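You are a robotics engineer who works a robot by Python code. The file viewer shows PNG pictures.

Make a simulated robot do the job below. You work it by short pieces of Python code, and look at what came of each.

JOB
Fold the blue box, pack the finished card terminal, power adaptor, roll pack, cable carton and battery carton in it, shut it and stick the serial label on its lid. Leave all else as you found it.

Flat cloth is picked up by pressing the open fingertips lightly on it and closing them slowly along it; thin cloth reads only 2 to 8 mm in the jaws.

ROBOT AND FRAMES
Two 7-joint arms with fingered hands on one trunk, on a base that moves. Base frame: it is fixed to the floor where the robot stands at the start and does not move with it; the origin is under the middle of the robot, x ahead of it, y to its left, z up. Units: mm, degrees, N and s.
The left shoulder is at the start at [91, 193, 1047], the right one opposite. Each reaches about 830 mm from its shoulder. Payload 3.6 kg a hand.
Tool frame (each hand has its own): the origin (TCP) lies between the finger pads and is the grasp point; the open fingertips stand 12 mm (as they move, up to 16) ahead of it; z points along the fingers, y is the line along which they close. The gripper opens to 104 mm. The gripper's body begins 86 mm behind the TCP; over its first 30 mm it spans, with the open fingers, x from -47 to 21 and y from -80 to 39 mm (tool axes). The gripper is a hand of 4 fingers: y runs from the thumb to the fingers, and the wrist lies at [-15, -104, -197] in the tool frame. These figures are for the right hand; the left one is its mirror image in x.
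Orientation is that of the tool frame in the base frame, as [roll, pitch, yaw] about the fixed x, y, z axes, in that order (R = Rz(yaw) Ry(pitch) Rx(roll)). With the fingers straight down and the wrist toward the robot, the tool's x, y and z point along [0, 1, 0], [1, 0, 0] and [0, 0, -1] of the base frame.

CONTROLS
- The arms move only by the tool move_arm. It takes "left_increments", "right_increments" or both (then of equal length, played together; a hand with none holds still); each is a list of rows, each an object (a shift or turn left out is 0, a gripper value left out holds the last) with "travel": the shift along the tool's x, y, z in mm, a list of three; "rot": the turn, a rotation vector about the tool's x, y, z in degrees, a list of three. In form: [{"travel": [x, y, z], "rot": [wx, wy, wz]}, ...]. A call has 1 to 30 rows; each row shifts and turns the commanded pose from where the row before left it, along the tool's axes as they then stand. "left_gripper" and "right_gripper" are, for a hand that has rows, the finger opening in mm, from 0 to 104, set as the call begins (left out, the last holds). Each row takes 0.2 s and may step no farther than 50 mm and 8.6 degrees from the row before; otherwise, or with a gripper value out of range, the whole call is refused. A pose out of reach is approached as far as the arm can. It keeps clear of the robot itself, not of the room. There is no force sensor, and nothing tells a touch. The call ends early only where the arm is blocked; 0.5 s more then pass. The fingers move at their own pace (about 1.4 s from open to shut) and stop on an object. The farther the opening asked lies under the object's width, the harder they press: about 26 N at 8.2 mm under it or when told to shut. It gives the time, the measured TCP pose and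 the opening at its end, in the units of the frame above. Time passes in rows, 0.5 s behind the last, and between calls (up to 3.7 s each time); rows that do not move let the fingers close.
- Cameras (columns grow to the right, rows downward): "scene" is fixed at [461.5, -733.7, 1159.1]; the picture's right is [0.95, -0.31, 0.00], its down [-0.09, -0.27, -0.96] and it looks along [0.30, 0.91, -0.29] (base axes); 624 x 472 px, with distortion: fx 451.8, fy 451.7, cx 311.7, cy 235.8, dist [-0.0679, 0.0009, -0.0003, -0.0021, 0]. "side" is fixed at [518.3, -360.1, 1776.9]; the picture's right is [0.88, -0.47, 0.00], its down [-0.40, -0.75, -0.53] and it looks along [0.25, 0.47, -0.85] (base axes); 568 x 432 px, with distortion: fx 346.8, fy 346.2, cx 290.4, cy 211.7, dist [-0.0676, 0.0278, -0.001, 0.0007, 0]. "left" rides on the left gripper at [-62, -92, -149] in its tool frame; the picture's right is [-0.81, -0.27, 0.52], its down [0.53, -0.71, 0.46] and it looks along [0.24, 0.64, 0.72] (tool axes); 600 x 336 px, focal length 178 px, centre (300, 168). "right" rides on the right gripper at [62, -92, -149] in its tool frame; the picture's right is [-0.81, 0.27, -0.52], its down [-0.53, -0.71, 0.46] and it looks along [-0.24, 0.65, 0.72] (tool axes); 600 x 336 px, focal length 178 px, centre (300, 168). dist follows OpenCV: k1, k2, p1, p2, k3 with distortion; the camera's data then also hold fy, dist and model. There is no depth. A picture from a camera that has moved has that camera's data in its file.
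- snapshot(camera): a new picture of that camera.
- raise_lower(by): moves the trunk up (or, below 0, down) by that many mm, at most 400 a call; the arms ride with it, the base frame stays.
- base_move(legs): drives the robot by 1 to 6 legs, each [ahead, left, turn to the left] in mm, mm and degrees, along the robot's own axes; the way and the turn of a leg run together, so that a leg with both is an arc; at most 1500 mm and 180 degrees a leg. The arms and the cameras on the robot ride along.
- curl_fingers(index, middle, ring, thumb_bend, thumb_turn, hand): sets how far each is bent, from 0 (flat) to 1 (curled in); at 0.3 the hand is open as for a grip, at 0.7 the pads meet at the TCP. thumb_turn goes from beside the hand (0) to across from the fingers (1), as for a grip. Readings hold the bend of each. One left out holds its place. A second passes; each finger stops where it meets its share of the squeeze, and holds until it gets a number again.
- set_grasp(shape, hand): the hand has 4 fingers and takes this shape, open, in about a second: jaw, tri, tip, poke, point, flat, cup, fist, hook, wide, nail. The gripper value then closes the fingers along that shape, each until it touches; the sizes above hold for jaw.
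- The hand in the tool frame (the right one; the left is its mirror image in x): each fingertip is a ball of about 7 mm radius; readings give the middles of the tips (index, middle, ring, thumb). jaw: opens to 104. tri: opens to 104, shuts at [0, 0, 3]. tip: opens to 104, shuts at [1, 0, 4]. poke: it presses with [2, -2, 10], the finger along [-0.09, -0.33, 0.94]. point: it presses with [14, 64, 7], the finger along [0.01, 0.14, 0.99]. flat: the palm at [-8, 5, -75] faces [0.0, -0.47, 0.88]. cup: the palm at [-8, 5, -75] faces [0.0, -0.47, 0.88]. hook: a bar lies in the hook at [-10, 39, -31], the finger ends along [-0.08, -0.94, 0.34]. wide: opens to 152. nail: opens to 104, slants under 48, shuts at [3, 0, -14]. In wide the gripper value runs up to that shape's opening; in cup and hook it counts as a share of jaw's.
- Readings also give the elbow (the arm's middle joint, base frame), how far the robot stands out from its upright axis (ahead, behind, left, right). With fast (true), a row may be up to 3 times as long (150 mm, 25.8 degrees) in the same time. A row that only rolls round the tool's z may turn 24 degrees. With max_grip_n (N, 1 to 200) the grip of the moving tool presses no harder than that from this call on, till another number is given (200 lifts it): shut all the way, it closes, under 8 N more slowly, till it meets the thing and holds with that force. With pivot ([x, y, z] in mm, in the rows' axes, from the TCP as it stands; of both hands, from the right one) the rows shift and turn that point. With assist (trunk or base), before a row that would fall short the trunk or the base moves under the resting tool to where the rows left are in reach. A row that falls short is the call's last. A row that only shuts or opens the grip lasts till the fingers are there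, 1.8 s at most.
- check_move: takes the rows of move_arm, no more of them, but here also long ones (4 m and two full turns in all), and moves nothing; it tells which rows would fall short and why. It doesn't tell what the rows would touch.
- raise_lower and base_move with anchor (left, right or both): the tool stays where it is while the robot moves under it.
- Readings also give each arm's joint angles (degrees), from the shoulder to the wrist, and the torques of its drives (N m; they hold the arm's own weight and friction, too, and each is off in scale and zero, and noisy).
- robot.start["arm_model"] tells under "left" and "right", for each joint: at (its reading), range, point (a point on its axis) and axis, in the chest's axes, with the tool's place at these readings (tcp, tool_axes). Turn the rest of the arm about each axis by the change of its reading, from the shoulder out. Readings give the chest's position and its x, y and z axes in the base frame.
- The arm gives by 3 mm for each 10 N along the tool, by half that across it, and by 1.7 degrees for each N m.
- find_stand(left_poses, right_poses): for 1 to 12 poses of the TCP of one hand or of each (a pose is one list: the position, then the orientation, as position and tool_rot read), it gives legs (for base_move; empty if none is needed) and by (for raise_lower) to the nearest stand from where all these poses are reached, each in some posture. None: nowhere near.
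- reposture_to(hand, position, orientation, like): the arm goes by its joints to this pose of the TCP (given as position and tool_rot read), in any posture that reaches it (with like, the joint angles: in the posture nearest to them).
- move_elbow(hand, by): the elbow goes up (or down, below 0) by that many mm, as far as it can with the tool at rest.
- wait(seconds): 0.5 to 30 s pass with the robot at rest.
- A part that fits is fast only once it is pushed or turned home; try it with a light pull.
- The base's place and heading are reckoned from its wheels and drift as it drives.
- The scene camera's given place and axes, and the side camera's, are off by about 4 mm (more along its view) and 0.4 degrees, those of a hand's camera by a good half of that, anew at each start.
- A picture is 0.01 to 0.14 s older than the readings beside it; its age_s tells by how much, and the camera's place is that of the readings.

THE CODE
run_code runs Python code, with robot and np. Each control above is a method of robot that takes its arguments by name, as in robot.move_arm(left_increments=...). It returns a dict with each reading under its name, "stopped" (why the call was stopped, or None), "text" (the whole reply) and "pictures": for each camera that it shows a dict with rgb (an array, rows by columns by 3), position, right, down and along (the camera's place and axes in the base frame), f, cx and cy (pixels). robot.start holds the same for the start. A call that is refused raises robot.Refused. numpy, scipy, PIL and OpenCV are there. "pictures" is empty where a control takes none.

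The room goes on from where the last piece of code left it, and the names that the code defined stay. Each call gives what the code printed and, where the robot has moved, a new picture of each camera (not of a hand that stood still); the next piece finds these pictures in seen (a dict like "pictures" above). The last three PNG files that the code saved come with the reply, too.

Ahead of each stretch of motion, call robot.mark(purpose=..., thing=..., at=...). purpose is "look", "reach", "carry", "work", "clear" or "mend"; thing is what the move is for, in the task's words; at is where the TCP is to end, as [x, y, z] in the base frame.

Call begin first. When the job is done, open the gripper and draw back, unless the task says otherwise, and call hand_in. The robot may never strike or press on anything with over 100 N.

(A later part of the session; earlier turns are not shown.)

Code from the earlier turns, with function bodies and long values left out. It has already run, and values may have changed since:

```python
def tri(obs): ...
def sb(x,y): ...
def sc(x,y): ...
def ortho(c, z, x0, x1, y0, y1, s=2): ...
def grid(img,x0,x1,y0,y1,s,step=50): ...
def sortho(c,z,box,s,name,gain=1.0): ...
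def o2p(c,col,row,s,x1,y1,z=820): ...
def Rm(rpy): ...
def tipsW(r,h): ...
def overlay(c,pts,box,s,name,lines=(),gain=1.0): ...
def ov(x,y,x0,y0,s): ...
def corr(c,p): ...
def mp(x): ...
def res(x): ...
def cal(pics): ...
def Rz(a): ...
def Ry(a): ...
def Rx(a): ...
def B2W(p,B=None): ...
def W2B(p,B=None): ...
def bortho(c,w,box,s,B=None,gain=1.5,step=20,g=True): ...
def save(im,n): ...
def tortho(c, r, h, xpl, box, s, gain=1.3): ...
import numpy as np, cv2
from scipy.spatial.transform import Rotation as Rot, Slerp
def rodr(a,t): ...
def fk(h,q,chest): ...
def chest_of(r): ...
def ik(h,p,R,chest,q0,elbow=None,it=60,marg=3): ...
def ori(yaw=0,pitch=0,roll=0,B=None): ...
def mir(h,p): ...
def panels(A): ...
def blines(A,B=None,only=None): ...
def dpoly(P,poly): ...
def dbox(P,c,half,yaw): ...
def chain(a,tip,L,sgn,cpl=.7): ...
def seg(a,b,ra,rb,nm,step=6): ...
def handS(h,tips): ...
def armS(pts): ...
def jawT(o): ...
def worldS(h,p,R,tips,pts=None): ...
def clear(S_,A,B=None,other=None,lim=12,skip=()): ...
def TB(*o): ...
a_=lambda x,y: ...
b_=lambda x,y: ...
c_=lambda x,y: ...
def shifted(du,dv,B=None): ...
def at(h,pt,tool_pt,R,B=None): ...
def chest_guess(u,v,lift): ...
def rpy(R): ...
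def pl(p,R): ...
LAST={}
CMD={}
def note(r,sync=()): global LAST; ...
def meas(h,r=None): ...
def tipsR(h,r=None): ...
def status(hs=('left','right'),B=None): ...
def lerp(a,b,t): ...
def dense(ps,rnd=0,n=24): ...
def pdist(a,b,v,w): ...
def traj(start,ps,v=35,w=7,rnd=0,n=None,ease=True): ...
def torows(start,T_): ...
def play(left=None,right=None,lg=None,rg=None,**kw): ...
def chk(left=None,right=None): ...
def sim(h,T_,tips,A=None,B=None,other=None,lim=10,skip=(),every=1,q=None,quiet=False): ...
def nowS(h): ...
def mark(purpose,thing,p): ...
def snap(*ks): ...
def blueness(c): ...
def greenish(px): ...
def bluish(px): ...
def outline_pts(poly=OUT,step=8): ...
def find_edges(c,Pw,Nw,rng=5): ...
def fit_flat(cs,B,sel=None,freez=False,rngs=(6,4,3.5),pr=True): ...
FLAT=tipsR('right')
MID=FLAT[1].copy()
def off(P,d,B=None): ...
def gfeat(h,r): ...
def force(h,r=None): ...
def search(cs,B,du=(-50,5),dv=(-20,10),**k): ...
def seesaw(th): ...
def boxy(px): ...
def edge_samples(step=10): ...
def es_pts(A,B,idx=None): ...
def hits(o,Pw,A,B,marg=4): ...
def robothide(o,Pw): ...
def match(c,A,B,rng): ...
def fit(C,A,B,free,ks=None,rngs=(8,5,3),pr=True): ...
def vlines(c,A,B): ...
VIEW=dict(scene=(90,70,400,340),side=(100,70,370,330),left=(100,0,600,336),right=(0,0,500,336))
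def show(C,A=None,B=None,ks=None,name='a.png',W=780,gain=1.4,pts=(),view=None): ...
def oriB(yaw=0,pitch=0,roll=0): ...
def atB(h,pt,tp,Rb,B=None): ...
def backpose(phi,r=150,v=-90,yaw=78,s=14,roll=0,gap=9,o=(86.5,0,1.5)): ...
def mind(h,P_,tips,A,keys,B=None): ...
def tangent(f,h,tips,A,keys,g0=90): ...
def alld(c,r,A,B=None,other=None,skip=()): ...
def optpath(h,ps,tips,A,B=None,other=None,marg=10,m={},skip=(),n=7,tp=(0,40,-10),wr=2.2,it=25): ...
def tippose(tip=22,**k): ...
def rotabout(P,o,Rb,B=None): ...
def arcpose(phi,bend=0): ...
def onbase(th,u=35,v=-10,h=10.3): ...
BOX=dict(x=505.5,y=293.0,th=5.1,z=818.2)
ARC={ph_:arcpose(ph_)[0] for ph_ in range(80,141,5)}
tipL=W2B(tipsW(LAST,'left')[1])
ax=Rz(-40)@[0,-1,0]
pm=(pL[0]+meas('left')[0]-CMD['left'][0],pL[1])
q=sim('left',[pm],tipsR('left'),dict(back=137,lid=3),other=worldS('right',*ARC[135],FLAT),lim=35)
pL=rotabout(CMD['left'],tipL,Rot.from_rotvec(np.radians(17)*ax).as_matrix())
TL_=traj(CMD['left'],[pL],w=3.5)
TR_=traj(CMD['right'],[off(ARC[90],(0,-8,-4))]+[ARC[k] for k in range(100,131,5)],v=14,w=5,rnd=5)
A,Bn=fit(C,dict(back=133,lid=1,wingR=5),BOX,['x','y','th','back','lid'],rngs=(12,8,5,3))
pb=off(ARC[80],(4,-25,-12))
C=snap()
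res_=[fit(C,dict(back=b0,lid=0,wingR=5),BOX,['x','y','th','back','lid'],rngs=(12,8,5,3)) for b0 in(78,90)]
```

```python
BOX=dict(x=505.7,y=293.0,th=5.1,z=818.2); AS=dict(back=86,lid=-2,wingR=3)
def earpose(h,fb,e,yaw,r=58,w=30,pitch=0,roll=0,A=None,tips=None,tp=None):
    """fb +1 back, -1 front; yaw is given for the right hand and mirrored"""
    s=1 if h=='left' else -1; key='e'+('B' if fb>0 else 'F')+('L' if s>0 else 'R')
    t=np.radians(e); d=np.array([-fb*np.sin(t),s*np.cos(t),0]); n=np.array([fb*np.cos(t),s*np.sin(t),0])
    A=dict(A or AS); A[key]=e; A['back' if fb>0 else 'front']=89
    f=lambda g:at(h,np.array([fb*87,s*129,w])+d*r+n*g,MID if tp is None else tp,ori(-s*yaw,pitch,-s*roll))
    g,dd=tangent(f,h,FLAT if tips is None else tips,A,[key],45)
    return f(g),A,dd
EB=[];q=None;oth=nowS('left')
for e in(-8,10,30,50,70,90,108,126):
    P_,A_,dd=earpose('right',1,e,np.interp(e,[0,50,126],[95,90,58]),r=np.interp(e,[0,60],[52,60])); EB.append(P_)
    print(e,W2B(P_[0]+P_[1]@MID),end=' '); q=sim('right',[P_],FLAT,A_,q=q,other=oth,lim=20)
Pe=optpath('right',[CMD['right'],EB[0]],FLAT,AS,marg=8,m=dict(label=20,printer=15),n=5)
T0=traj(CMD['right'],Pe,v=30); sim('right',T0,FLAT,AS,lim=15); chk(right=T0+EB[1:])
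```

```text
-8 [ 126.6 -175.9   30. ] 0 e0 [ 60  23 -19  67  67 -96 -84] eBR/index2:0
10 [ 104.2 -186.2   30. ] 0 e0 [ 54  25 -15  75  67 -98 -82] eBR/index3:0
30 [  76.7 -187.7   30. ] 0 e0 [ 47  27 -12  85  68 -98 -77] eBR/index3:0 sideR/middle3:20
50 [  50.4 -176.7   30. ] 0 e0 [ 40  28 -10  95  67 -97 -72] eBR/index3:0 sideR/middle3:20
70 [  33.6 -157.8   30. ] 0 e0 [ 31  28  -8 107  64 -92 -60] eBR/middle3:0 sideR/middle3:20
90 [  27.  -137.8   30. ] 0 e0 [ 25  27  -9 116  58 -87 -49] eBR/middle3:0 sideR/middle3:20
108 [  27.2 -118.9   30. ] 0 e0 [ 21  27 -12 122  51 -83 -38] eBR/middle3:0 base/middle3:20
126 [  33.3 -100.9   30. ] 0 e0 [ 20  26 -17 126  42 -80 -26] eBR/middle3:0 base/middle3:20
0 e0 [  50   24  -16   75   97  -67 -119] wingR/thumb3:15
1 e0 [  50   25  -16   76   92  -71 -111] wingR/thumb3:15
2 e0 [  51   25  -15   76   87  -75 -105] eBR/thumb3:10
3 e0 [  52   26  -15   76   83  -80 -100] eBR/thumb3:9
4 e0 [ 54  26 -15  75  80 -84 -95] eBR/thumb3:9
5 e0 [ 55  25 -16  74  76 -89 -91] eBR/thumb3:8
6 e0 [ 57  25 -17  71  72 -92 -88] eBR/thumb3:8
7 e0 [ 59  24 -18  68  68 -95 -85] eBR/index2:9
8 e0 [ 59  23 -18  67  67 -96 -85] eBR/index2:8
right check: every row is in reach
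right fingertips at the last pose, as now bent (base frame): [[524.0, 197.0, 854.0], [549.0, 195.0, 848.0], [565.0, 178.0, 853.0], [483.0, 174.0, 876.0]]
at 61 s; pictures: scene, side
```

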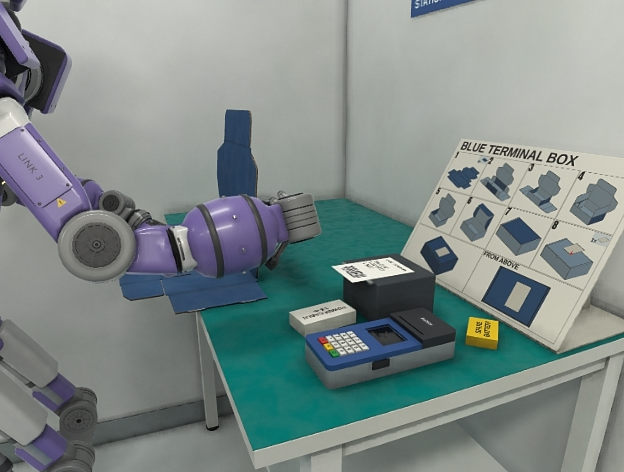

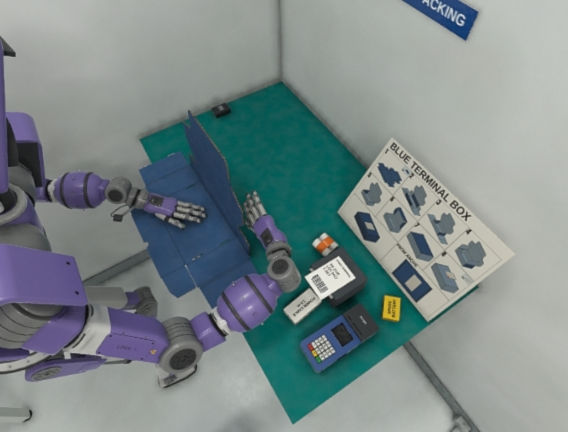

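```python
EB=[earpose('right',1,e,np.interp(e,[0,50,126],[95,90,58]),r=np.interp(e,[0,60],[52,60]),pitch=5,w=28)[0] for e in(-8,10,30,50,70,90,108,127)]
Pe=optpath('right',[CMD['right'],EB[0]],FLAT,AS,marg=8,m=dict(label=20,printer=15),n=5)
T0=traj(CMD['right'],Pe,v=30,w=7.5); T1=traj(T0[-1],EB[1:],v=16,w=6,rnd=8)
mark('work','blue box',EB[-1])
play(right=T0+T1); status(('right',))
C=snap(); A,Bn=fit(C,dict(AS,eBR=125),BOX,['x','y','th','back','lid','eBR'],rngs=(10,6,3)); show(C,A,Bn,name='b.png',ks=['side','right'])
pb=at('right',(-10,-185,45),MID,ori(62,12))
mark('clear','blue box',pb)
play(right=traj(CMD['right'],[EB[-3],pb],v=25,rnd=15))
C=snap(); A,Bn=fit(C,dict(AS,eBR=82),BOX,['x','y','th','back','lid','eBR','wingR'],rngs=(10,6,3)); show(C,A,Bn)
```

```text
right tcp [ -30.3 -182.8    0.4] meas-cmd [-0.1 -0.1  0.4] rot [ 0.2 -0.2 -0.1] flat open 0.0 bend [0.0, 0.0, 0.0, 0.71, 0.0]
   tips [[8.7, -96.6, 34.2], [34.6, -100.1, 30.6], [48.1, -119.1, 33.3], [-36.2, -117.8, 52.4]] tool [[12.8, 96.5, -25.0], [-11.1, 106.9, -20.4], [-32.6, 98.3, -23.9], [39.5, 56.5, -47.1]]
   q [ 19  34 -22 124  47 -65 -25] tq [4.65, 2.86, 3.5, 3.77, 0.21, 0.7, 0.07] elbow [-470.2 -447.6  140. ]
t 67.3 chest [-496.6  -90.4  413.6] bow 22.5 base [129.5, 174.8, 4.2]
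x=505.9(0.1) y=293.0(0.6) th=5.0(0.1) back=80.2(0.5) lid=1.5(0.8) eBR=130.6(0.7) n [227, 267, 135, 147] med 0.78
x=506.1(0.1) y=292.1(0.3) th=5.2(0.1) back=79.0(0.5) lid=1.8(0.7) eBR=86.3(0.8) wingR=5.3(0.7) n [239, 279, 120, 191] med 0.60
at 69 s; pictures: scene, right, left, side, b.png, a.png
```

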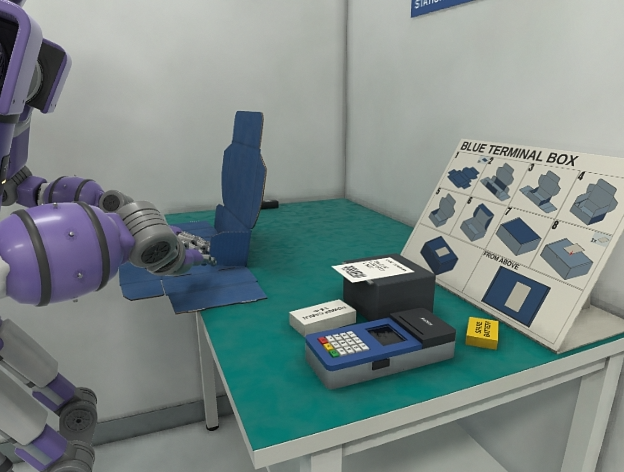

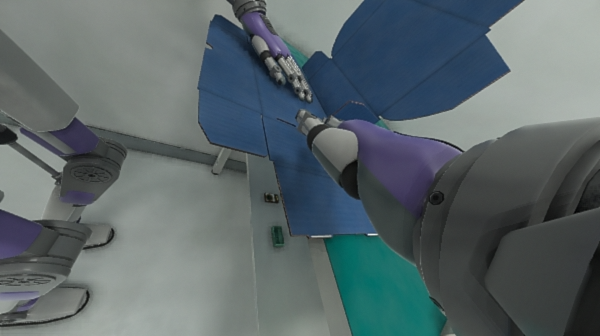

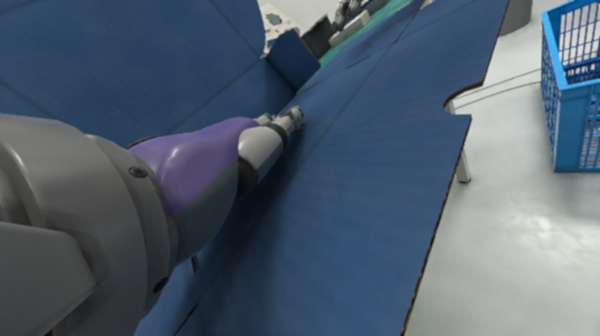

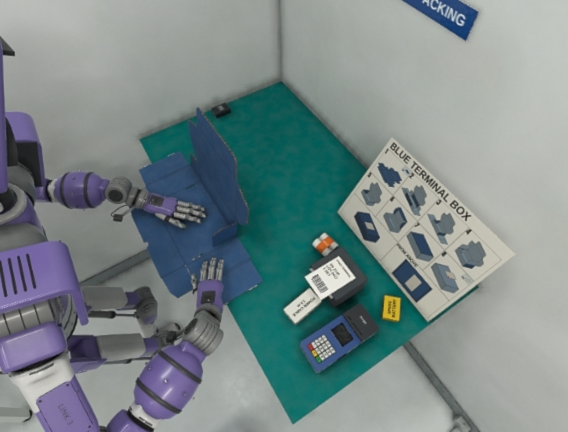

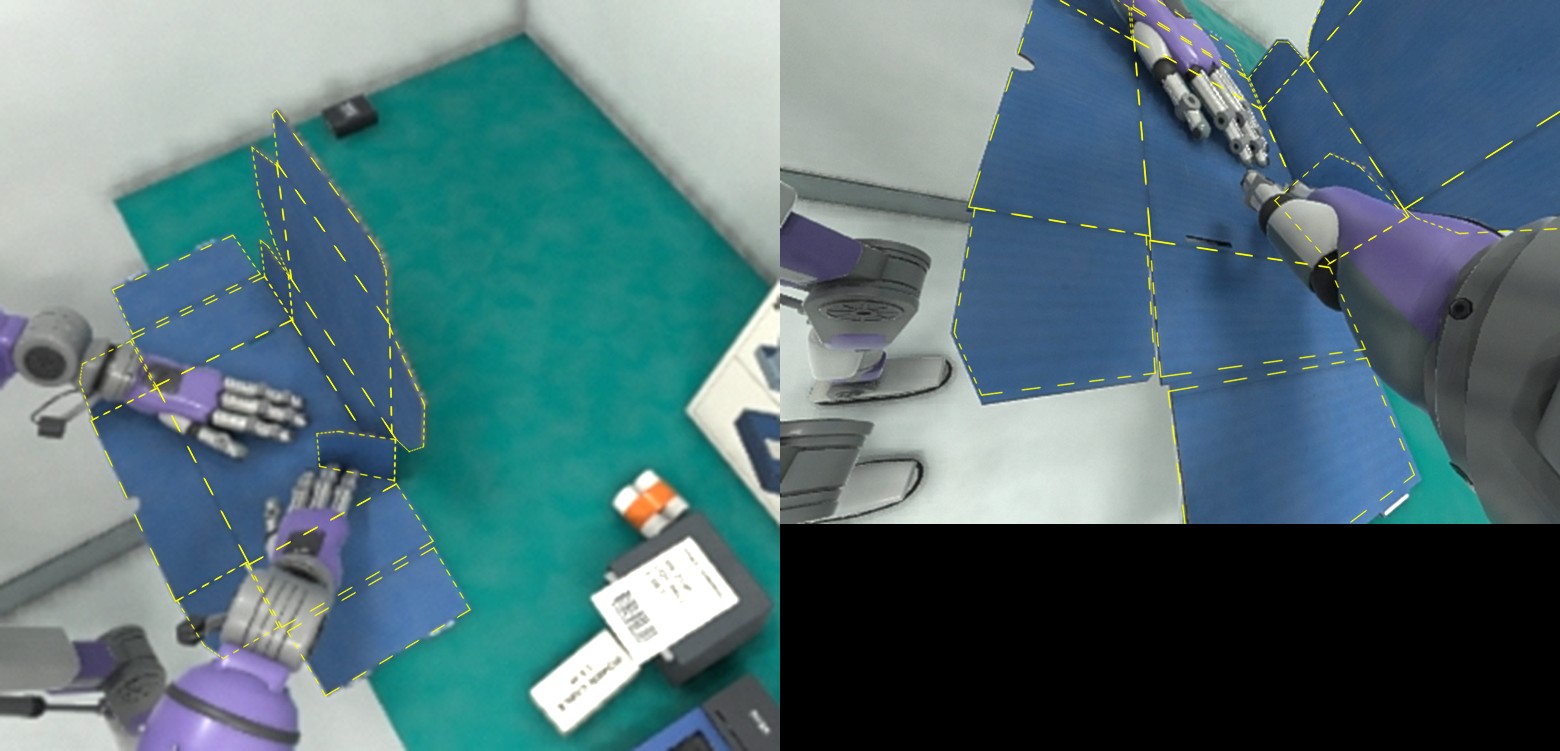

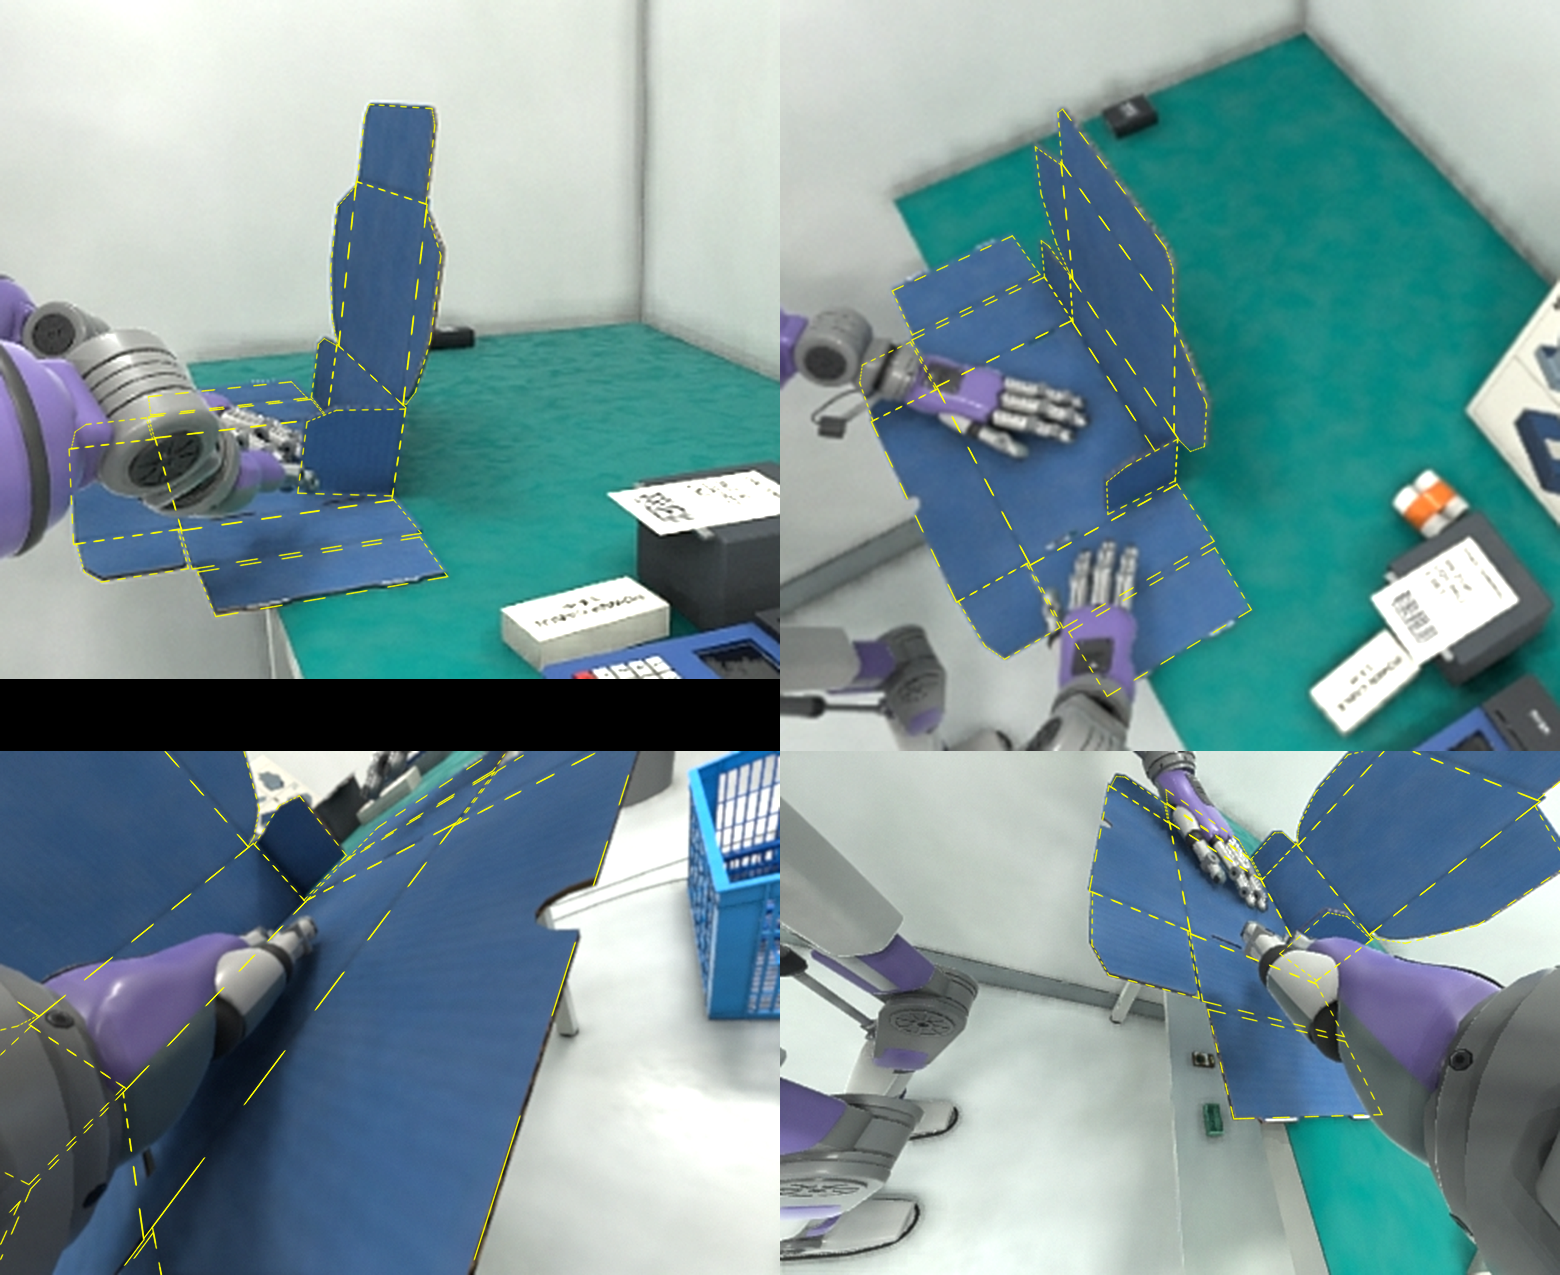

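```python
BOX=dict(x=506.0,y=292.3,th=5.15,z=818.2); AS=dict(back=80,lid=1,wingR=5,eBR=86)
def frontpose(phi,yaw,pitch,r=64,v=-45,roll=0):
    t=np.radians(phi); d=np.array([-np.cos(t),0,np.sin(t)]); n=np.array([-np.sin(t),0,-np.cos(t)]); A=dict(AS,front=phi)
    f=lambda g:at('right',np.array([-86.5,v,1.5])+d*r+n*g,MID,ori(yaw,pitch,roll))
    g,dd=tangent(f,'right',FLAT,A,['front','eFR'],60); return f(g),A,dd
hold=at('left',(30,10,10.3),MID,ori(-85,-3))
qh=sim('left',[hold],FLAT,dict(AS,front=135),lim=25); othL=worldS('left',*hold,FLAT,fk('left',qh,chest_of(LAST))[2])
for yaw0,roll in((45,0),(65,0),(65,-25)):
    q=None; print(yaw0,roll)
    for phi in(-12,10,35,60,85,110,136):
        P_,A_,dd=frontpose(phi,np.interp(phi,[0,136],[yaw0,45]),np.interp(phi,[0,60,136],[44,35,12]),r=np.interp(phi,[0,90],[64,64]),roll=roll*np.interp(phi,[0,90],[1,0]))
        print(phi,W2B(P_[0]+P_[1]@MID),end=' '); q=sim('right',[P_],FLAT,A_,q=q,other=othL,lim=15)
```

```text
0 e0 [ 29  29  -4 104  63 -95 -67] base/middle3:-0 front/thumb2:1 table/middle3:3 eFL/thumb1:19
45 0
-12 [-146.9  -45.   -22.2] 0 e0 [ -16   21  -30   95  161  -30 -169] front/middle2:0
10 [-151.1  -45.     3.8] 0 e0 [ -20   24  -30  104  161  -23 -169] front/ring3:0
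35 [-146.6  -45.    27.2] 0 e0 [ -22   28  -31  114  161  -13 -167] front/ring3:0
60 [-132.9  -45.    48.6] 0 e0 [ -22   32  -33  124  161   -1 -165] front/ring3:0
85 [-110.1  -45.    63.7] 0 e0 [ -12   42  -42  134  154   20 -150] front/ring3:0
110 [-80.5 -45.   67.4] 0 e0 [  10   49  -58  140  161   41 -142] front/ring3:0
136 [-49.6 -45.   55.4] 0 e0 [  82   45 -125  141  161   63  -97] front/ring3:0
65 0
-12 [-147.2  -45.   -20.8] 0 e0 [  -4   31  -33   94  138  -37 -139] front/middle2:0 eFR/ring1:4
10 [-151.3  -45.     2.6] 0 e0 [  -6   36  -36  103  143  -28 -141] front/ring3:0 eFR/ring1:9
35 [-148.4  -45.    24.7] 0 e0 [ -10   41  -37  113  142  -16 -139] front/ring3:0
60 [-136.   -45.    46.8] 0 e0 [  -9   45  -41  123  140   -3 -134] front/ring3:0
85 [-112.9  -45.    63.4] 0 e0 [  -2   51  -48  134  161   18 -149] front/ring3:0
110 [-81.8 -45.   67.9] 0 e0 [  22   55  -68  140  161   39 -136] front/ring3:0
136 [-49.6 -45.   55.4] 0 e0 [  82   45 -125  141  161   63  -97] front/ring3:0
65 -25
-12 [-146.   -45.   -26.4] 0 e0 [  -4   29  -30   93  140  -37 -165] eFR/ring1:0 front/ring1:0
10 [-152.7  -45.    -5.5] 0 e0 [  -6   35  -35  101  149  -28 -168] front/ring3:0 eFR/ring1:8
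35 [-151.  -45.   21.] 0 e0 [ -11   40  -36  113  153  -15 -165] front/ring3:0
60 [-137.3  -45.    46.1] 0 e0 [ -11   44  -39  123  156   -2 -159] front/ring3:0
85 [-112.9  -45.    63.4] 0 e0 [  -3   50  -47  134  161   18 -151] front/ring3:0
110 [-81.8 -45.   67.9] 0 e0 [  22   55  -68  140  161   39 -136] front/ring3:0
136 [-49.6 -45.   55.4] 0 e0 [  82   45 -125  141  161   63  -97] front/ring3:0
at 69 s; pictures: none, as the robot has not moved
```

```python
hold=at('left',(30,10,10.3),MID,ori(-88,-8,-8))
qh=sim('left',[hold],FLAT,dict(AS,front=135),lim=25); othL=worldS('left',*hold,FLAT,fk('left',qh,chest_of(LAST))[2])
hold=at('left',(32,10,10.3),MID,ori(-90,-14,0))
qh=sim('left',[hold],FLAT,dict(AS,front=135),lim=25); othL=worldS('left',*hold,FLAT,fk('left',qh,chest_of(LAST))[2])
for yaw0,roll in((75,0),(80,15)):
    q=None; print(yaw0,roll)
    for phi in(-12,10,35,60,85,110,136):
        P_,A_,dd=frontpose(phi,np.interp(phi,[0,90,136],[yaw0,72,70]),np.interp(phi,[0,60,136],[44,32,12]),v=np.interp(phi,[0,90],[-88,-75]),roll=roll*np.interp(phi,[0,90],[1,0]))
        print(phi,W2B(P_[0]+P_[1]@MID),end=' '); q=sim('right',[P_],FLAT,A_,q=q,other=othL,lim=15)
```

```text
0 e0 [  38   28  -10   98   62 -105  -63] base/middle3:-0 table/middle3:3 wingL/wrist:4 front/thumb3:5 lid/palm:23 back/palm:24
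0 e0 [  37   27  -10  106   54 -104  -64] base/middle3:-0 table/middle3:3 front/thumb3:4
75 0
-12 [-147.3  -88.   -20.5] 0 e0 [  -2   31  -22   89  124  -55 -126] front/middle3:0 eFR/middle1:1
10 [-151.4  -86.6    2. ] 0 e0 [  -6   34  -20   99  120  -51 -120] front/ring3:0 eFR/ring2:2
35 [-149.9  -82.9   22.5] 0 e0 [ -11   35  -16  110  109  -46 -106] front/ring3:0 eFR/ring2:3
60 [-140.2  -79.3   44.4] 0 e0 [-14  34 -11 120  94 -47 -89] front/ring3:0 eFR/ring2:6
85 [-119.2  -75.7   62.9] 0 e0 [-12  32  -8 129  77 -52 -70] front/ring3:0 eFR/ring2:9
110 [-88.2 -75.   70.2] 0 e0 [ -4  30  -8 133  66 -61 -54] front/ring3:0 eFR/ring2:14
136 [-53.6 -75.   59.6] 0 e0 [  5  29 -11 132  58 -70 -44] front/ring3:0
80 15
-12 [-146.9  -88.   -22.3] 0 e0 [   1   30  -22   87  119  -63 -108] front/index3:0 eFR/middle1:4
10 [-151.1  -86.6    3.9] 0 e0 [  -3   32  -19   97  115  -59 -103] front/middle3:0 eFR/middle1:4
35 [-148.4  -82.9   24.7] 0 e0 [ -8  33 -14 109 105 -55 -95] front/ring3:0 eFR/ring2:3
60 [-139.6  -79.3   44.7] 0 e0 [-12  33 -10 119  94 -52 -84] front/ring3:0 eFR/ring2:5
85 [-119.3  -75.7   62.9] 0 e0 [-11  32  -8 129  78 -53 -69] front/ring3:0 eFR/ring2:9
110 [-88.2 -75.   70.2] 0 e0 [ -4  30  -8 133  66 -61 -54] front/ring3:0 eFR/ring2:14
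136 [-53.6 -75.   59.6] 0 e0 [  5  29 -11 132  58 -70 -44] front/ring3:0
at 69 s; pictures: none, as the robot has not moved
```

```python
hold=at('left',(34,10,10.3),MID,ori(-88,-8,0)); holdd=off(hold,(0,0,-20))
TL0=traj(CMD['left'],[off(CMD['left'],(0,0,32)),off(hold,(0,0,18))],rnd=12,v=25,w=8)
TL0+=traj(TL0[-1],[holdd],v=9)
sim('left',TL0[:-4],FLAT,AS,lim=12,every=2)
FW=[frontpose(phi,np.interp(phi,[0,90,136],[80,72,70]),np.interp(phi,[0,60,136],[44,32,12]),v=np.interp(phi,[0,90],[-88,-75]),roll=15*np.interp(phi,[0,90],[1,0]))[0] for phi in(-14,5,25,45,65,85,103,120,137)]
mid=at('right',(-150,-240,5),MID,ori(70,30,8))
Pe=optpath('right',[CMD['right'],mid,FW[0]],FLAT,AS,marg=12,n=8)
T0=traj(CMD['right'],Pe,v=32,w=7.5,rnd=10); sim('right',T0,FLAT,AS,lim=15,every=2); print(len(T0),len(TL0))
chk(left=TL0,right=T0+FW[1:])
```

```text
0 e0 [ -4  31 -10 121  44 -37 -28] base/index3:-7 table/index3:-4
2 e0 [  3  29  -3 123  53 -57 -38] 
4 e0 [ 15  29  -2 118  58 -76 -49] 
6 e0 [ 27  29  -4 111  61 -93 -58] 
8 e0 [  35   29   -7  106   60 -102  -64] 
10 e0 [  34   28   -7  105   60 -100  -65] base/middle3:6 table/middle3:9
0 e0 [ -2  28  10 122  74 -70 -62] 
2 e0 [-14  25  17 112  95 -66 -87] 
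4 e0 [ -15   25   13   97  111  -69 -105] eFR/middle3:11 innerR/ring3:12
6 e0 [ -10   29   -1   89  117  -66 -109] 
8 e0 [  -3   31  -14   87  119  -63 -109] 
10 e0 [   2   30  -23   86  120  -63 -109] 
11 15
left check: every row is in reach
left fingertips at the last pose, as now bent (base frame): [[514.0, 312.0, 816.0], [538.0, 306.0, 810.0], [559.0, 316.0, 815.0], [481.0, 344.0, 844.0]]
right check: every row is in reach
right fingertips at the last pose, as now bent (base frame): [[436.0, 208.0, 880.0], [460.0, 212.0, 878.0], [480.0, 198.0, 880.0], [398.0, 172.0, 894.0]]
at 69 s; pictures: scene, side
```

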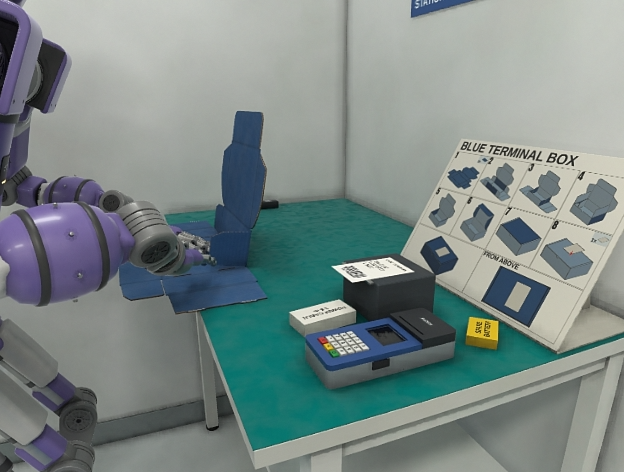

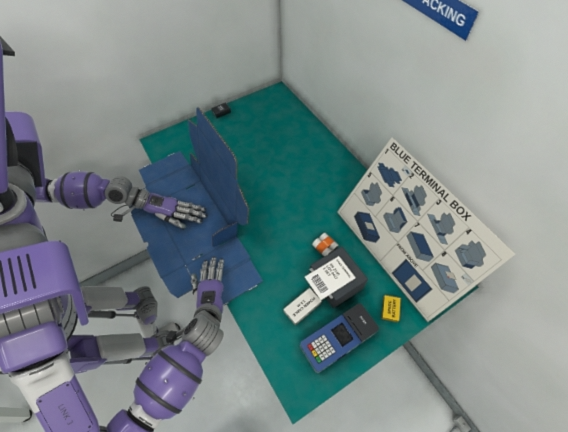

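```python
mark('reach','blue box',FW[0])
play(left=TL0,right=T0); status(); print(force('left'))
C=snap(); A,Bn=fit(C,AS,BOX,['x','y','th','back','lid','eBR','front'],rngs=(8,5,3))
if np.hypot(Bn['x']-BOX['x'],Bn['y']-BOX['y'])<4 and abs(Bn['th']-BOX['th'])<1:
    mark('work','blue box',FW[-1])
    play(right=traj(CMD['right'],FW[1:],v=14,w=5,rnd=6)); status(); print(force('left'))
    C=snap(); A,Bn=fit(C,dict(A,front=134,tip=0,edge=86),Bn,['x','y','th','back','lid','front','eFR'],rngs=(10,6,3))
VIEW['side']=(100,90,320,330)
show(C,A,Bn)
```

```text
left tcp [ 20.3 116.8  -6.4] meas-cmd [ 0.3 -0.5  7.2] rot [-3.6 -0.6  0.1] flat open 0.0 bend [0.0, 0.0, 0.01, 0.32, 0.0]
   tips [[13.2, 17.6, 10.9], [34.6, 7.0, 8.0], [56.6, 20.2, 9.8], [-19.5, 54.9, 35.5]] tool [[10.6, 97.2, -24.9], [-10.3, 108.8, -22.7], [-32.8, 96.3, -23.4], [41.7, 56.9, -46.8]]
   q [ 40  48 -29 102  78 -76 -62] tq [3.69, 5.46, 1.48, 0.45, -1.34, -0.29, 0.35] elbow [-387.6  323.5  203.3]
right tcp [-189.6 -145.8 -105.6] meas-cmd [-0.9 -1.1  1.3] rot [ 0.1 -0.1 -0.1] flat open 0.0 bend [0.0, 0.0, 0.0, 0.71, 0.0]
   tips [[-171.2, -96.3, -20.1], [-147.1, -90.2, -23.7], [-127.5, -102.0, -31.3], [-207.4, -134.7, -24.8]] tool [[12.8, 96.5, -25.0], [-10.1, 105.5, -19.5], [-32.6, 98.3, -23.9], [39.5, 56.5, -47.1]]
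   q [  -1   23  -12   86  110  -70 -105] tq [-0.82, 2.84, 2.0, 2.9, 0.75, -0.72, -0.03] elbow [-562.2 -397.7  128. ]
t 73.3 chest [-496.1  -90.2  413.4] bow 22.5 base [129.5, 174.8, 4.2]
[-2.6  4.7 16.1]
x=505.7(0.2) y=292.0(0.2) th=5.2(0.1) back=79.6(0.4) lid=0.9(0.6) eBR=86.2(0.8) front=0.8(0.2) n [302, 285, 144, 85] med 0.70
left tcp [ 23.5 112.4  -3.7] meas-cmd [ 3.5 -4.8  9.9] rot [-3.8 -1.4  0.9] flat open 0.0 bend [0.0, 0.0, 0.0, 0.32, 0.0]
   tips [[16.6, 14.4, 13.5], [44.6, 6.6, 7.8], [61.5, 14.4, 14.0], [-15.9, 50.2, 38.0]] tool [[11.6, 96.1, -24.4], [-15.9, 105.7, -18.8], [-33.3, 98.4, -24.1], [41.7, 56.9, -46.8]]
   q [ 40  48 -29 102  78 -75 -61] tq [1.81, 9.16, -0.57, -0.84, -2.12, -2.3, 0.11] elbow [-389.1  323.3  203.2]
right tcp [ -96.9 -163.9   18.1] meas-cmd [-0.7  1.5 -0.2] rot [ 0.2 -0.3  1.1] flat open 0.0 bend [0.0, 0.0, 0.0, 0.71, 0.0]
   tips [[-80.3, -75.5, 63.0], [-55.6, -71.9, 60.8], [-32.7, -86.7, 70.9], [-119.8, -108.2, 76.0]] tool [[12.8, 96.5, -25.0], [-9.3, 107.2, -20.3], [-35.8, 102.9, -31.5], [39.5, 56.5, -47.1]]
   q [  7  35 -15 132  59 -64 -42] tq [3.23, 3.71, 4.87, 3.53, -0.12, 1.31, 0.29] elbow [-517.6 -455.7  145.5]
t 76.8 chest [-495.9  -91.3  412.6] bow 22.6 base [129.5, 174.8, 4.2]
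[ 2.4 -1.8 18.2]
x=517.6(0.2) y=288.2(0.3) th=10.1(0.1) back=77.7(0.4) lid=-0.1(0.6) front=121.7(0.2) eFR=-1.6(0.6) n [269, 301, 163, 168] med 0.65
at 77 s; pictures: scene, right, left, side, a.png
```

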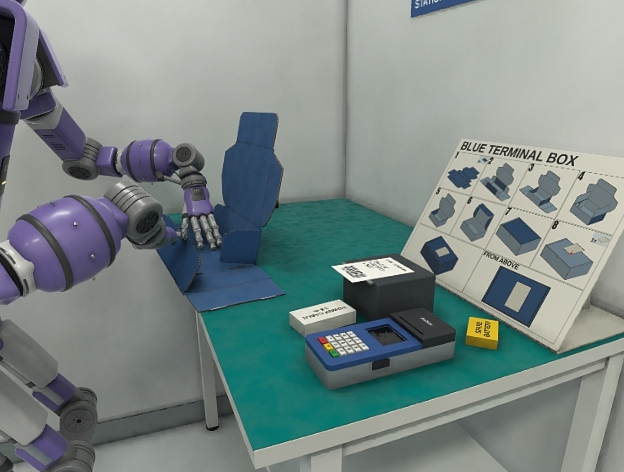

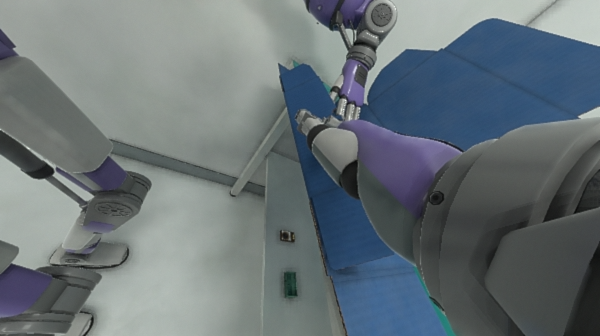

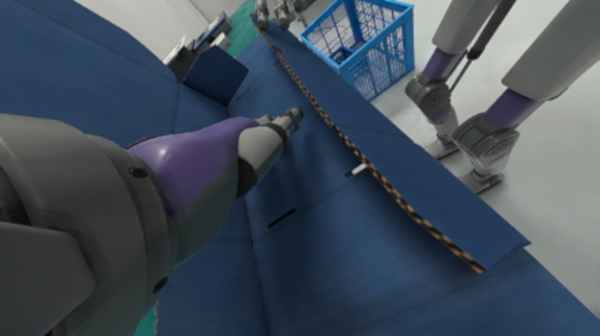

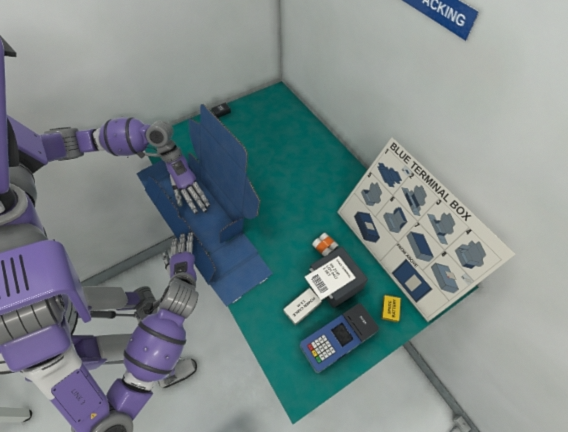

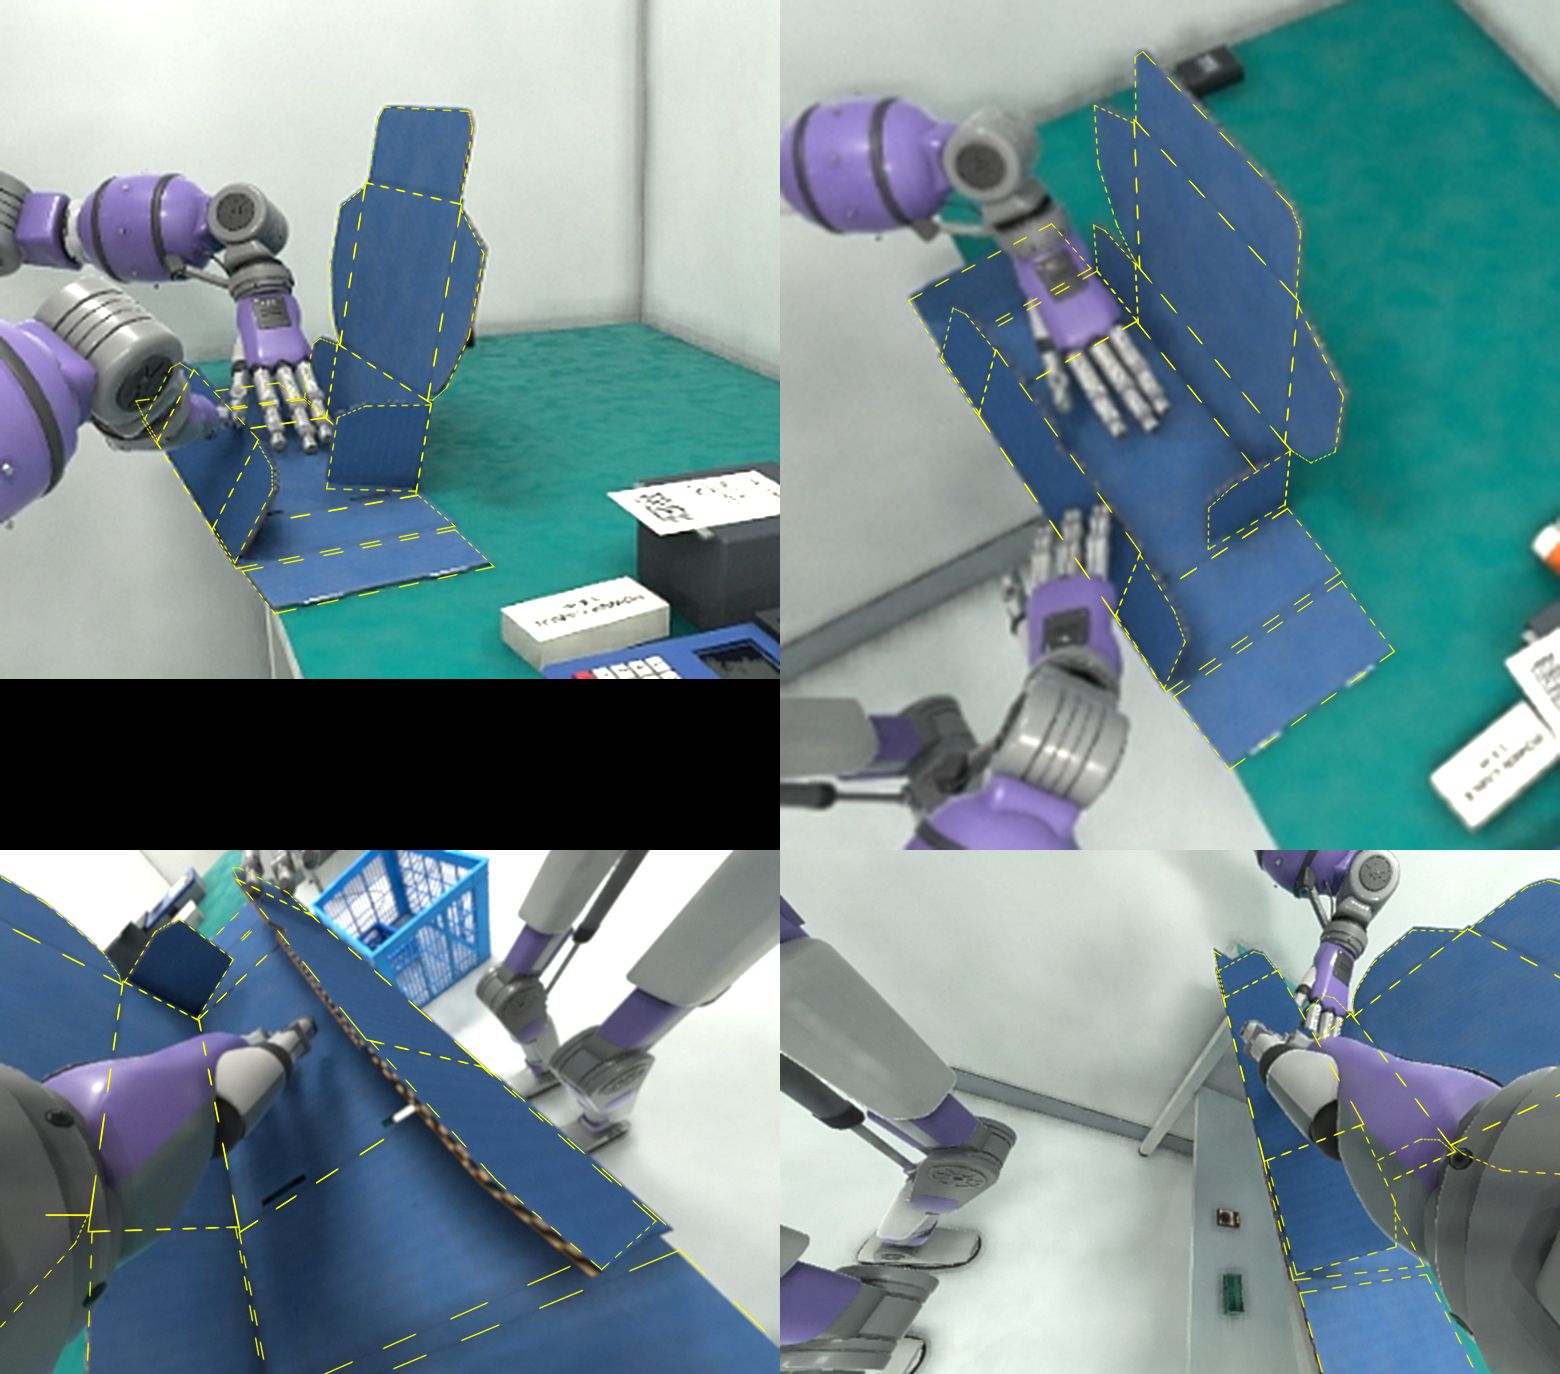

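```python
BOX=dict(x=517.6,y=288.2,th=10.1,z=818.2); AS=dict(back=78,lid=0,wingR=5,eBR=86)
print(W2B(tipsW(LAST,'right')),W2B(tipsW(LAST,'left')))
def frontpose2(phi,r,extra):
    t=np.radians(phi); n=np.array([-np.sin(t),0,-np.cos(t)])
    P_,A_,dd=frontpose(phi,62,np.interp(phi,[122,137],[10,4]),r=r,v=-68,roll=-8); print(phi,dd,W2B(P_[0]+P_[1]@MID)); return off(P_,-n*extra)
F2=[frontpose2(126,62,4),frontpose2(137,60,6)]
T=traj(CMD['right'],F2,v=7,w=4); sim('right',T,FLAT,dict(AS,front=137),other=nowS('left'),lim=15)
mark('work','blue box',F2[-1]); play(right=T); status()
C=snap(); A,Bn=fit(C,dict(AS,front=134),BOX,['x','y','th','back','lid','front','eFR'],rngs=(10,6,3)); show(C,A,Bn)
```

```text
[[ -97.2  -62.2   63. ]
 [ -72.3  -60.7   60.8]
 [ -50.8  -77.5   70.9]
 [-139.4  -91.4   76. ]] [[  7.   18.9  13.5]
 [ 34.3   8.8   7.8]
 [ 51.8  15.1  14. ]
 [-22.3  57.5  38. ]]
126 (np.float64(0.04312538016744849), 'front', np.str_('ring3')) [-63.7 -68.   61.6]
137 (np.float64(0.04644865642616214), 'front', np.str_('ring3')) [-51.9 -68.   52.4]
0 e0 [  5  29 -12 133  55 -69 -43] front/ring3:12
1 e0 [  5  29 -13 135  51 -69 -42] front/ring3:12
2 e0 [  5  29 -14 137  46 -68 -40] front/ring3:11
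3 e0 [  6  29 -16 137  43 -70 -38] front/ring3:5
4 e0 [  9  28 -17 136  41 -73 -36] front/ring3:-3
5 e0 [ 10  28 -18 136  40 -74 -36] front/ring3:-6
left tcp [ 24.4 117.6  -3.6] meas-cmd [ 5.1 -3.5 10. ] rot [-3.8 -0.9  1.8] flat open 0.0 bend [0.0, 0.0, 0.0, 0.32, 0.0]
   tips [[11.4, 20.5, 13.1], [33.6, 10.2, 8.4], [55.5, 17.1, 13.8], [-19.2, 58.3, 38.2]] tool [[10.8, 95.9, -24.0], [-11.5, 106.1, -19.6], [-33.3, 98.4, -24.1], [41.7, 56.9, -46.8]]
   q [ 40  48 -29 102  77 -75 -60] tq [0.85, 8.49, -1.7, 0.01, -1.63, -3.3, -0.22] elbow [-381.6  325.2  207.4]
right tcp [-103.8 -155.4   22.2] meas-cmd [-1.1  1.8  1.6] rot [ 0.7 -1.   0.9] flat open 0.0 bend [0.0, 0.0, 0.0, 0.71, 0.0]
   tips [[-76.4, -63.9, 53.4], [-51.4, -64.3, 53.0], [-35.9, -82.9, 60.8], [-121.5, -87.6, 67.6]] tool [[12.8, 96.5, -25.0], [-9.3, 107.2, -20.3], [-32.5, 98.2, -25.5], [39.5, 56.5, -47.1]]
   q [ 10  31 -19 136  41 -70 -35] tq [2.7, 4.55, 4.7, 2.19, -1.01, 0.4, 0.33] elbow [-509.6 -434.9  133.9]
t 78.5 chest [-495.7  -91.2  412.6] bow 22.7 base [129.5, 174.8, 4.2]
x=517.2(0.2) y=287.7(0.4) th=10.3(0.1) back=78.0(0.4) lid=-0.6(0.7) front=134.4(0.3) eFR=-3.5(1.2) n [263, 303, 135, 165] med 0.74
at 78 s; pictures: scene, right, side, a.png
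```

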